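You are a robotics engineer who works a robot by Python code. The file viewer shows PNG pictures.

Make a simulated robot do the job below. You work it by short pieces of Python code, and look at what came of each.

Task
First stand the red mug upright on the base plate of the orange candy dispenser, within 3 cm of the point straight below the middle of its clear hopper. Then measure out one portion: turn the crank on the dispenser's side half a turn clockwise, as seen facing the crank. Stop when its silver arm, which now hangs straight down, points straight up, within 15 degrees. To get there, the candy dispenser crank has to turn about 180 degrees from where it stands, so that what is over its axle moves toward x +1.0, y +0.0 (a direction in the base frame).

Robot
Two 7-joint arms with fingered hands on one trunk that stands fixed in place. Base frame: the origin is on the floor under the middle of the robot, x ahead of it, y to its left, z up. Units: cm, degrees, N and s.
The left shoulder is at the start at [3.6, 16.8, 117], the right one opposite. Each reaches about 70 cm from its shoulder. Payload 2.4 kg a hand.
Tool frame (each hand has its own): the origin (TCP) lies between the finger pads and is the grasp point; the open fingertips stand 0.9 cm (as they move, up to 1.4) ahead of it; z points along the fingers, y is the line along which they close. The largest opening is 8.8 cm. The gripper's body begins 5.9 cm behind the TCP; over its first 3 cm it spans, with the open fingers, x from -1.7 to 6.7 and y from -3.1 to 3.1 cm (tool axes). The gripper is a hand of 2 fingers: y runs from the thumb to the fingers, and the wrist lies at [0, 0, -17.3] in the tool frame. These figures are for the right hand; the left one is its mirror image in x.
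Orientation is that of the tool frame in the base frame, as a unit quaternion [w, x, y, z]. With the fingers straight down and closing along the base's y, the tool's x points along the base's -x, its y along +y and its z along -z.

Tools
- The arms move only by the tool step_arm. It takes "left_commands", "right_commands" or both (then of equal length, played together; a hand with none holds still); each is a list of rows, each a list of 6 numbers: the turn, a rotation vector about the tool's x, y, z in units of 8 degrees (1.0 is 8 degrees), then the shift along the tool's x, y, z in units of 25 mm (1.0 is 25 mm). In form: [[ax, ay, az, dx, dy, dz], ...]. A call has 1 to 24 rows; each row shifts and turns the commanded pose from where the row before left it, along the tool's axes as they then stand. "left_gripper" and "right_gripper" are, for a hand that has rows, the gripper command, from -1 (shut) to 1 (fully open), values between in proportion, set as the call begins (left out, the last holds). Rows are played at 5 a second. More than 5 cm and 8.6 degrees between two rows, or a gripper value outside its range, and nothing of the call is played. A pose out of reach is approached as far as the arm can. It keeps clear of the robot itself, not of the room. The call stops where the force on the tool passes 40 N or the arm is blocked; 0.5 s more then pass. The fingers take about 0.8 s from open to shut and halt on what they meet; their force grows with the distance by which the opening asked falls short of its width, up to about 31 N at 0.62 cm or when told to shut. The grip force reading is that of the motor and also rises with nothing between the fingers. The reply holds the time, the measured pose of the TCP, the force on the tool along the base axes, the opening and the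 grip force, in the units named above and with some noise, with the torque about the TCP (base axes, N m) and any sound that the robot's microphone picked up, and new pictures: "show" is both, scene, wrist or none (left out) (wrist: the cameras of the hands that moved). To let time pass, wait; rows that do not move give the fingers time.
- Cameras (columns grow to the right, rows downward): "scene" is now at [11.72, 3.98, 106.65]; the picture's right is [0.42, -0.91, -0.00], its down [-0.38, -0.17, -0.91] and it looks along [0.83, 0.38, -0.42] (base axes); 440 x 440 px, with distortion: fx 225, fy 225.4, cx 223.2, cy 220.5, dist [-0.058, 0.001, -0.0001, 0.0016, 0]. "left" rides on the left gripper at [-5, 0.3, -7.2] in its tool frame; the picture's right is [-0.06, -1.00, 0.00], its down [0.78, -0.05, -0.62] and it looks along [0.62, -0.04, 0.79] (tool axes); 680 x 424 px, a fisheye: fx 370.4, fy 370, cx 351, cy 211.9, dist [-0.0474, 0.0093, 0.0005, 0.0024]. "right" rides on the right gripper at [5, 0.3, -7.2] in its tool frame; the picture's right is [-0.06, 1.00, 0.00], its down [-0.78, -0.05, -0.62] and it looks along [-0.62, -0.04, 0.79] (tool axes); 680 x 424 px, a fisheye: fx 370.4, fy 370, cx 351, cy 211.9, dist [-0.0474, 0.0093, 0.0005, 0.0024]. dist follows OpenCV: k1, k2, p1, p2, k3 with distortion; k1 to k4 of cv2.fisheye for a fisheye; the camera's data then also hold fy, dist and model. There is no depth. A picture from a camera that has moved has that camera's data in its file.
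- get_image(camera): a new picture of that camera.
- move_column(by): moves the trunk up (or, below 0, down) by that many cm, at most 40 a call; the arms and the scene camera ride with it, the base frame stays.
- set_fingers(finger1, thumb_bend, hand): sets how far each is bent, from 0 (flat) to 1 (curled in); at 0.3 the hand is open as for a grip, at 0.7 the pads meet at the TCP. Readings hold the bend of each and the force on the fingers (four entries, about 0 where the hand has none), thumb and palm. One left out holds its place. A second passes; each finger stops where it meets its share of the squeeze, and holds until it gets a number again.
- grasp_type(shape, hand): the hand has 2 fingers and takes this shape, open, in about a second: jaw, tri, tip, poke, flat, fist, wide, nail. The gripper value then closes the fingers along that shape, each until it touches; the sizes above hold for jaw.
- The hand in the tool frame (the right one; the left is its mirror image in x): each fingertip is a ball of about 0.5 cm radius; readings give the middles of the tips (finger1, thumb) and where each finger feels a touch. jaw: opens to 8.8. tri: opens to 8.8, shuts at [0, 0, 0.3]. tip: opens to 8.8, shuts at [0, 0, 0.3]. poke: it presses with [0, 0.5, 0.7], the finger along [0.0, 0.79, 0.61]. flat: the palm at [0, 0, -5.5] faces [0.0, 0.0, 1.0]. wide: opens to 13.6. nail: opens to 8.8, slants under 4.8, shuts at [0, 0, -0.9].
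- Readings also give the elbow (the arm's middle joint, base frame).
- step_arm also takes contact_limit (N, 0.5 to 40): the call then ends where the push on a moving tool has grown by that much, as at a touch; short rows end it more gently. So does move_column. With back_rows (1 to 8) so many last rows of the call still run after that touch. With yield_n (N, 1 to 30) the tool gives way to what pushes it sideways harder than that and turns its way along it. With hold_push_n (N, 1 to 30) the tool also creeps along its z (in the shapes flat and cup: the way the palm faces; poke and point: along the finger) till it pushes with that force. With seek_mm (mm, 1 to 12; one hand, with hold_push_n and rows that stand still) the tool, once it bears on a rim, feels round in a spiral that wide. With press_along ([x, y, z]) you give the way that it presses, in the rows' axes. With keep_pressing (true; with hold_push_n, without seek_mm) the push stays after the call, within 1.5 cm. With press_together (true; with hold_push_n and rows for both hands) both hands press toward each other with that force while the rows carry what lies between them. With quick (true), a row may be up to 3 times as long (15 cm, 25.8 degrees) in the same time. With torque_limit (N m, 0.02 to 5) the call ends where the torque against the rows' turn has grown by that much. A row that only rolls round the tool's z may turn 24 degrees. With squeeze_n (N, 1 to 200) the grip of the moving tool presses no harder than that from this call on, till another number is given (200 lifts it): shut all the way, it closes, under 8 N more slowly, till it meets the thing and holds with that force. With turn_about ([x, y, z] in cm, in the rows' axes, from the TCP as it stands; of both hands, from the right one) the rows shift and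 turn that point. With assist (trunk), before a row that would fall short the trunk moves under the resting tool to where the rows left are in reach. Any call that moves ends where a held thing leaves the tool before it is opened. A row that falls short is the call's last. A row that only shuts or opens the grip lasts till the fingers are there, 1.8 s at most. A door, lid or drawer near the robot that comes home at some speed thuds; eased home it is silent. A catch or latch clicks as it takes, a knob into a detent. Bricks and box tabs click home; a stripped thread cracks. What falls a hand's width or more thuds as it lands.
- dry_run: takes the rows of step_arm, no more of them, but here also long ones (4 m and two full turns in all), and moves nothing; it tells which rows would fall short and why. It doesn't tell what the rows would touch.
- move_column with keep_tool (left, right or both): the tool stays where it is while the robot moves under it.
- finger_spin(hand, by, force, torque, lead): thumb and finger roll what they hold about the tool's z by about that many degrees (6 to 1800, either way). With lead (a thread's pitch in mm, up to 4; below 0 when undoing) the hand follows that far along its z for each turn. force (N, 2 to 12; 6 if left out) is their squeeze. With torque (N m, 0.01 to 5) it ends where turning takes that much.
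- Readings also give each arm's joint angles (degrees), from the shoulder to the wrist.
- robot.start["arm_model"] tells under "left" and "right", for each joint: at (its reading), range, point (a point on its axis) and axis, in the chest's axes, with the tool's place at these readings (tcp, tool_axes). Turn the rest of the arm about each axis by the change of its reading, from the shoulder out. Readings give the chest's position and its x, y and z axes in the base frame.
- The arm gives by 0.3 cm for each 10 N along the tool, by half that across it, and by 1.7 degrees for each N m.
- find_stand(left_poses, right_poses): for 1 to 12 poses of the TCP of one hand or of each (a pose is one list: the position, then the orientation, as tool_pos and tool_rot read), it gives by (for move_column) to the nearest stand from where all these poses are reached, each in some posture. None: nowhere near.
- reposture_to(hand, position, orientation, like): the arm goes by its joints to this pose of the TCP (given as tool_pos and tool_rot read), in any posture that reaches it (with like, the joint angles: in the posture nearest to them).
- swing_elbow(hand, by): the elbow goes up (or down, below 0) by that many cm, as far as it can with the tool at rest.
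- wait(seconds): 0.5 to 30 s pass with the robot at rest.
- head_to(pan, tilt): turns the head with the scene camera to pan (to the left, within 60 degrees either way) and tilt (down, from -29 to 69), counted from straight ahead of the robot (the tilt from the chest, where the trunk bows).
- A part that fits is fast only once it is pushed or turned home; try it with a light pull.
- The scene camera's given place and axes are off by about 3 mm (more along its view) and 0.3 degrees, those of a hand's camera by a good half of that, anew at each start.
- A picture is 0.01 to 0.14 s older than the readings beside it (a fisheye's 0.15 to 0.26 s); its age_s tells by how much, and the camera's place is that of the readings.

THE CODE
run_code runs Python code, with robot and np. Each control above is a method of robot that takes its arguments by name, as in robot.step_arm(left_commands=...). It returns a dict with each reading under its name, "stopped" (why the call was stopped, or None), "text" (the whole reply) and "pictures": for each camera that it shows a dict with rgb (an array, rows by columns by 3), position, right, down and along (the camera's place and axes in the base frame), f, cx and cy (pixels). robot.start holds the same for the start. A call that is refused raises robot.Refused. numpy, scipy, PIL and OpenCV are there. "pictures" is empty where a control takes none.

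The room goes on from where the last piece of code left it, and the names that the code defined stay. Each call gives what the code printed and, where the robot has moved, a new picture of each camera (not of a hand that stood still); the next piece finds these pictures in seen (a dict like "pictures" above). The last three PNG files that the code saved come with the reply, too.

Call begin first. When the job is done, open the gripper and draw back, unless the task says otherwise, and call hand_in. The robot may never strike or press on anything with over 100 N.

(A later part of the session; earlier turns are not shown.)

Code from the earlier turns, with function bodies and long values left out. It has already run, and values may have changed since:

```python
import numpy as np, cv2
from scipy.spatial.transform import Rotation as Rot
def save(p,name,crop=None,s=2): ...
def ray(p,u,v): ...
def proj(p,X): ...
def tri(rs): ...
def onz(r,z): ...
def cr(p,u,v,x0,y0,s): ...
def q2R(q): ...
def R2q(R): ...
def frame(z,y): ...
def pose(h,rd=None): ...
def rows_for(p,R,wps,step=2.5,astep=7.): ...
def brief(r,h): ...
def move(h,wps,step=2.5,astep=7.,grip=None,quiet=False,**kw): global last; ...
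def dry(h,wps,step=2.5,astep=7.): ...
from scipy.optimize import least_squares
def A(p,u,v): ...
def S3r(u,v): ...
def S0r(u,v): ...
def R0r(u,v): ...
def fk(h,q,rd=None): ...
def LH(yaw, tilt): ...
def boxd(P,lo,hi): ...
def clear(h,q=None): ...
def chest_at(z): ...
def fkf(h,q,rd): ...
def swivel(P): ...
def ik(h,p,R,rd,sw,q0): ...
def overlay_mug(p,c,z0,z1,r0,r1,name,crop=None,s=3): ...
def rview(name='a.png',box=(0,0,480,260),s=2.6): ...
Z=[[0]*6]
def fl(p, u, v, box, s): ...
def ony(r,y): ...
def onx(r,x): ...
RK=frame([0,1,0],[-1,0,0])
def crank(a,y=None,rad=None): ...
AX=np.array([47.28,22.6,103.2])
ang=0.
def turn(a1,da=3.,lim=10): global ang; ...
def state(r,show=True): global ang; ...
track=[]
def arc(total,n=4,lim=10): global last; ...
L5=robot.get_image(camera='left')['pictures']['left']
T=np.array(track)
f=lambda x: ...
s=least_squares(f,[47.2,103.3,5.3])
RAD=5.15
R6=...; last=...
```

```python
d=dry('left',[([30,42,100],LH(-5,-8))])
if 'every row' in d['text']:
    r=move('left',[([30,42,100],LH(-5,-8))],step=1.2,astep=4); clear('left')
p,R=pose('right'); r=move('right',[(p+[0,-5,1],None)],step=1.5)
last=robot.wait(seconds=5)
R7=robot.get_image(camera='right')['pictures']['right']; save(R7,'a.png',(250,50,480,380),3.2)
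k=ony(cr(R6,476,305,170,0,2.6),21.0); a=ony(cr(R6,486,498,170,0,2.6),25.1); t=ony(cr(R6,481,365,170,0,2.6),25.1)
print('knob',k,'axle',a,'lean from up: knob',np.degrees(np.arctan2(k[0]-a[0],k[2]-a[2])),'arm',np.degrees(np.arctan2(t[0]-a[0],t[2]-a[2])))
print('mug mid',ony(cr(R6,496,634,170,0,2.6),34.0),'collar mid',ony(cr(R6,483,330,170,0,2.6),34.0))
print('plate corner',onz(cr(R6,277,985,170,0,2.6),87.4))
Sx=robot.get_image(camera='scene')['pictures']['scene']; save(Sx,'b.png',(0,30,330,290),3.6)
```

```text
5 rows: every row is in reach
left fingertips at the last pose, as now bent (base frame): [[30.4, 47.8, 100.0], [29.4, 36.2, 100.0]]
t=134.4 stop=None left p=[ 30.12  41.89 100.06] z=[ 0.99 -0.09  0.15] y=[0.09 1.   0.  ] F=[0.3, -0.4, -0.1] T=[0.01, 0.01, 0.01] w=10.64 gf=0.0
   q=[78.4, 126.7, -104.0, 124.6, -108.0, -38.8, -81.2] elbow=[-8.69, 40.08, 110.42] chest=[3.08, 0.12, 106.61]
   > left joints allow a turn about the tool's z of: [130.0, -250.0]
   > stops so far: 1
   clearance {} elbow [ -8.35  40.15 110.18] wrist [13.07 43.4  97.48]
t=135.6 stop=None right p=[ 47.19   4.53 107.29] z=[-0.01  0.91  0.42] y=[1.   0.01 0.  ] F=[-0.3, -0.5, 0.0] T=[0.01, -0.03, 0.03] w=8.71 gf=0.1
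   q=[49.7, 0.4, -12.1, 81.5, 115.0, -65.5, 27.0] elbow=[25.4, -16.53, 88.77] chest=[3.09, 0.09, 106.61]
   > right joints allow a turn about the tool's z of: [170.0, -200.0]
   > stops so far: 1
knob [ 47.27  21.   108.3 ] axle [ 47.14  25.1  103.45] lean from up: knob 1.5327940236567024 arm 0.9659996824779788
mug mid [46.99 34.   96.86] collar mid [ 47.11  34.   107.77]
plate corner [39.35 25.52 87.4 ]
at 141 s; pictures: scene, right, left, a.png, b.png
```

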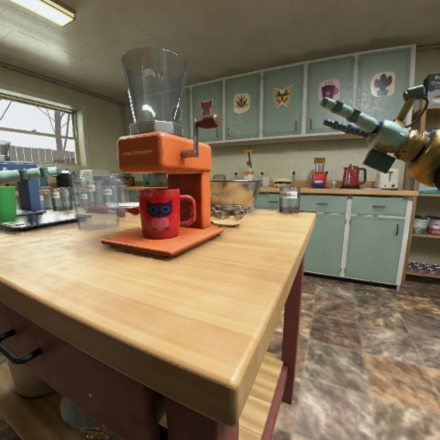

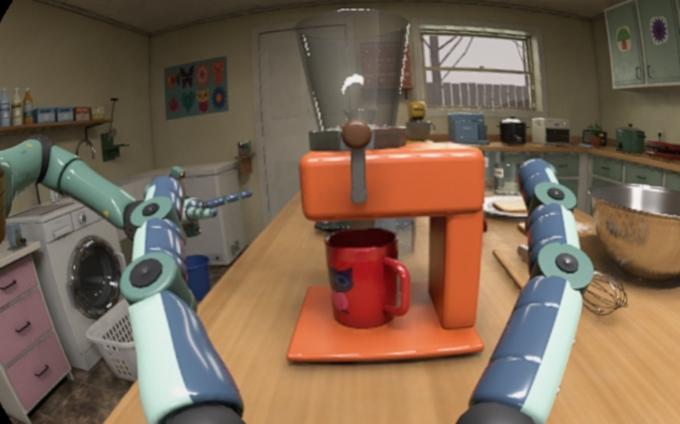

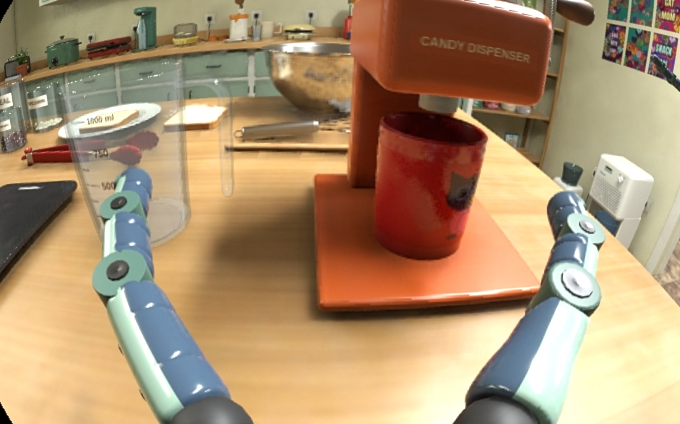

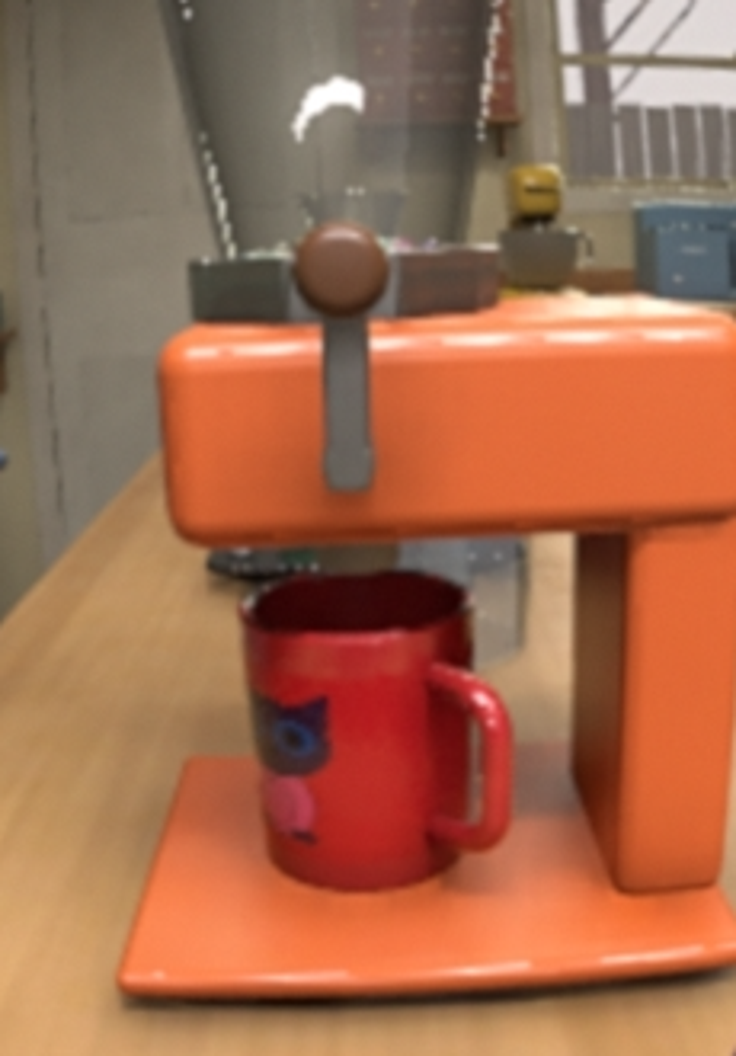

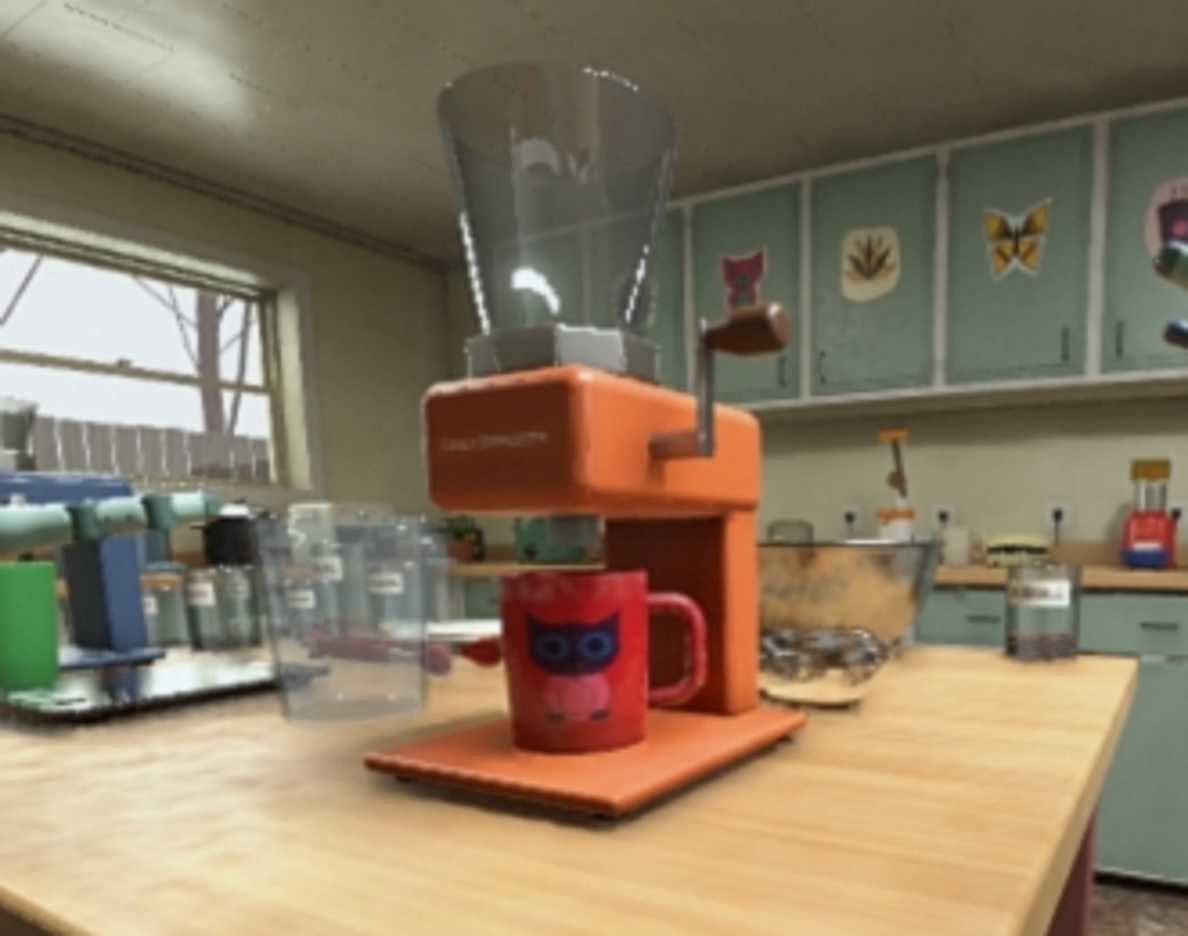

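Request:
hand_in()

```text
Handed in.
```

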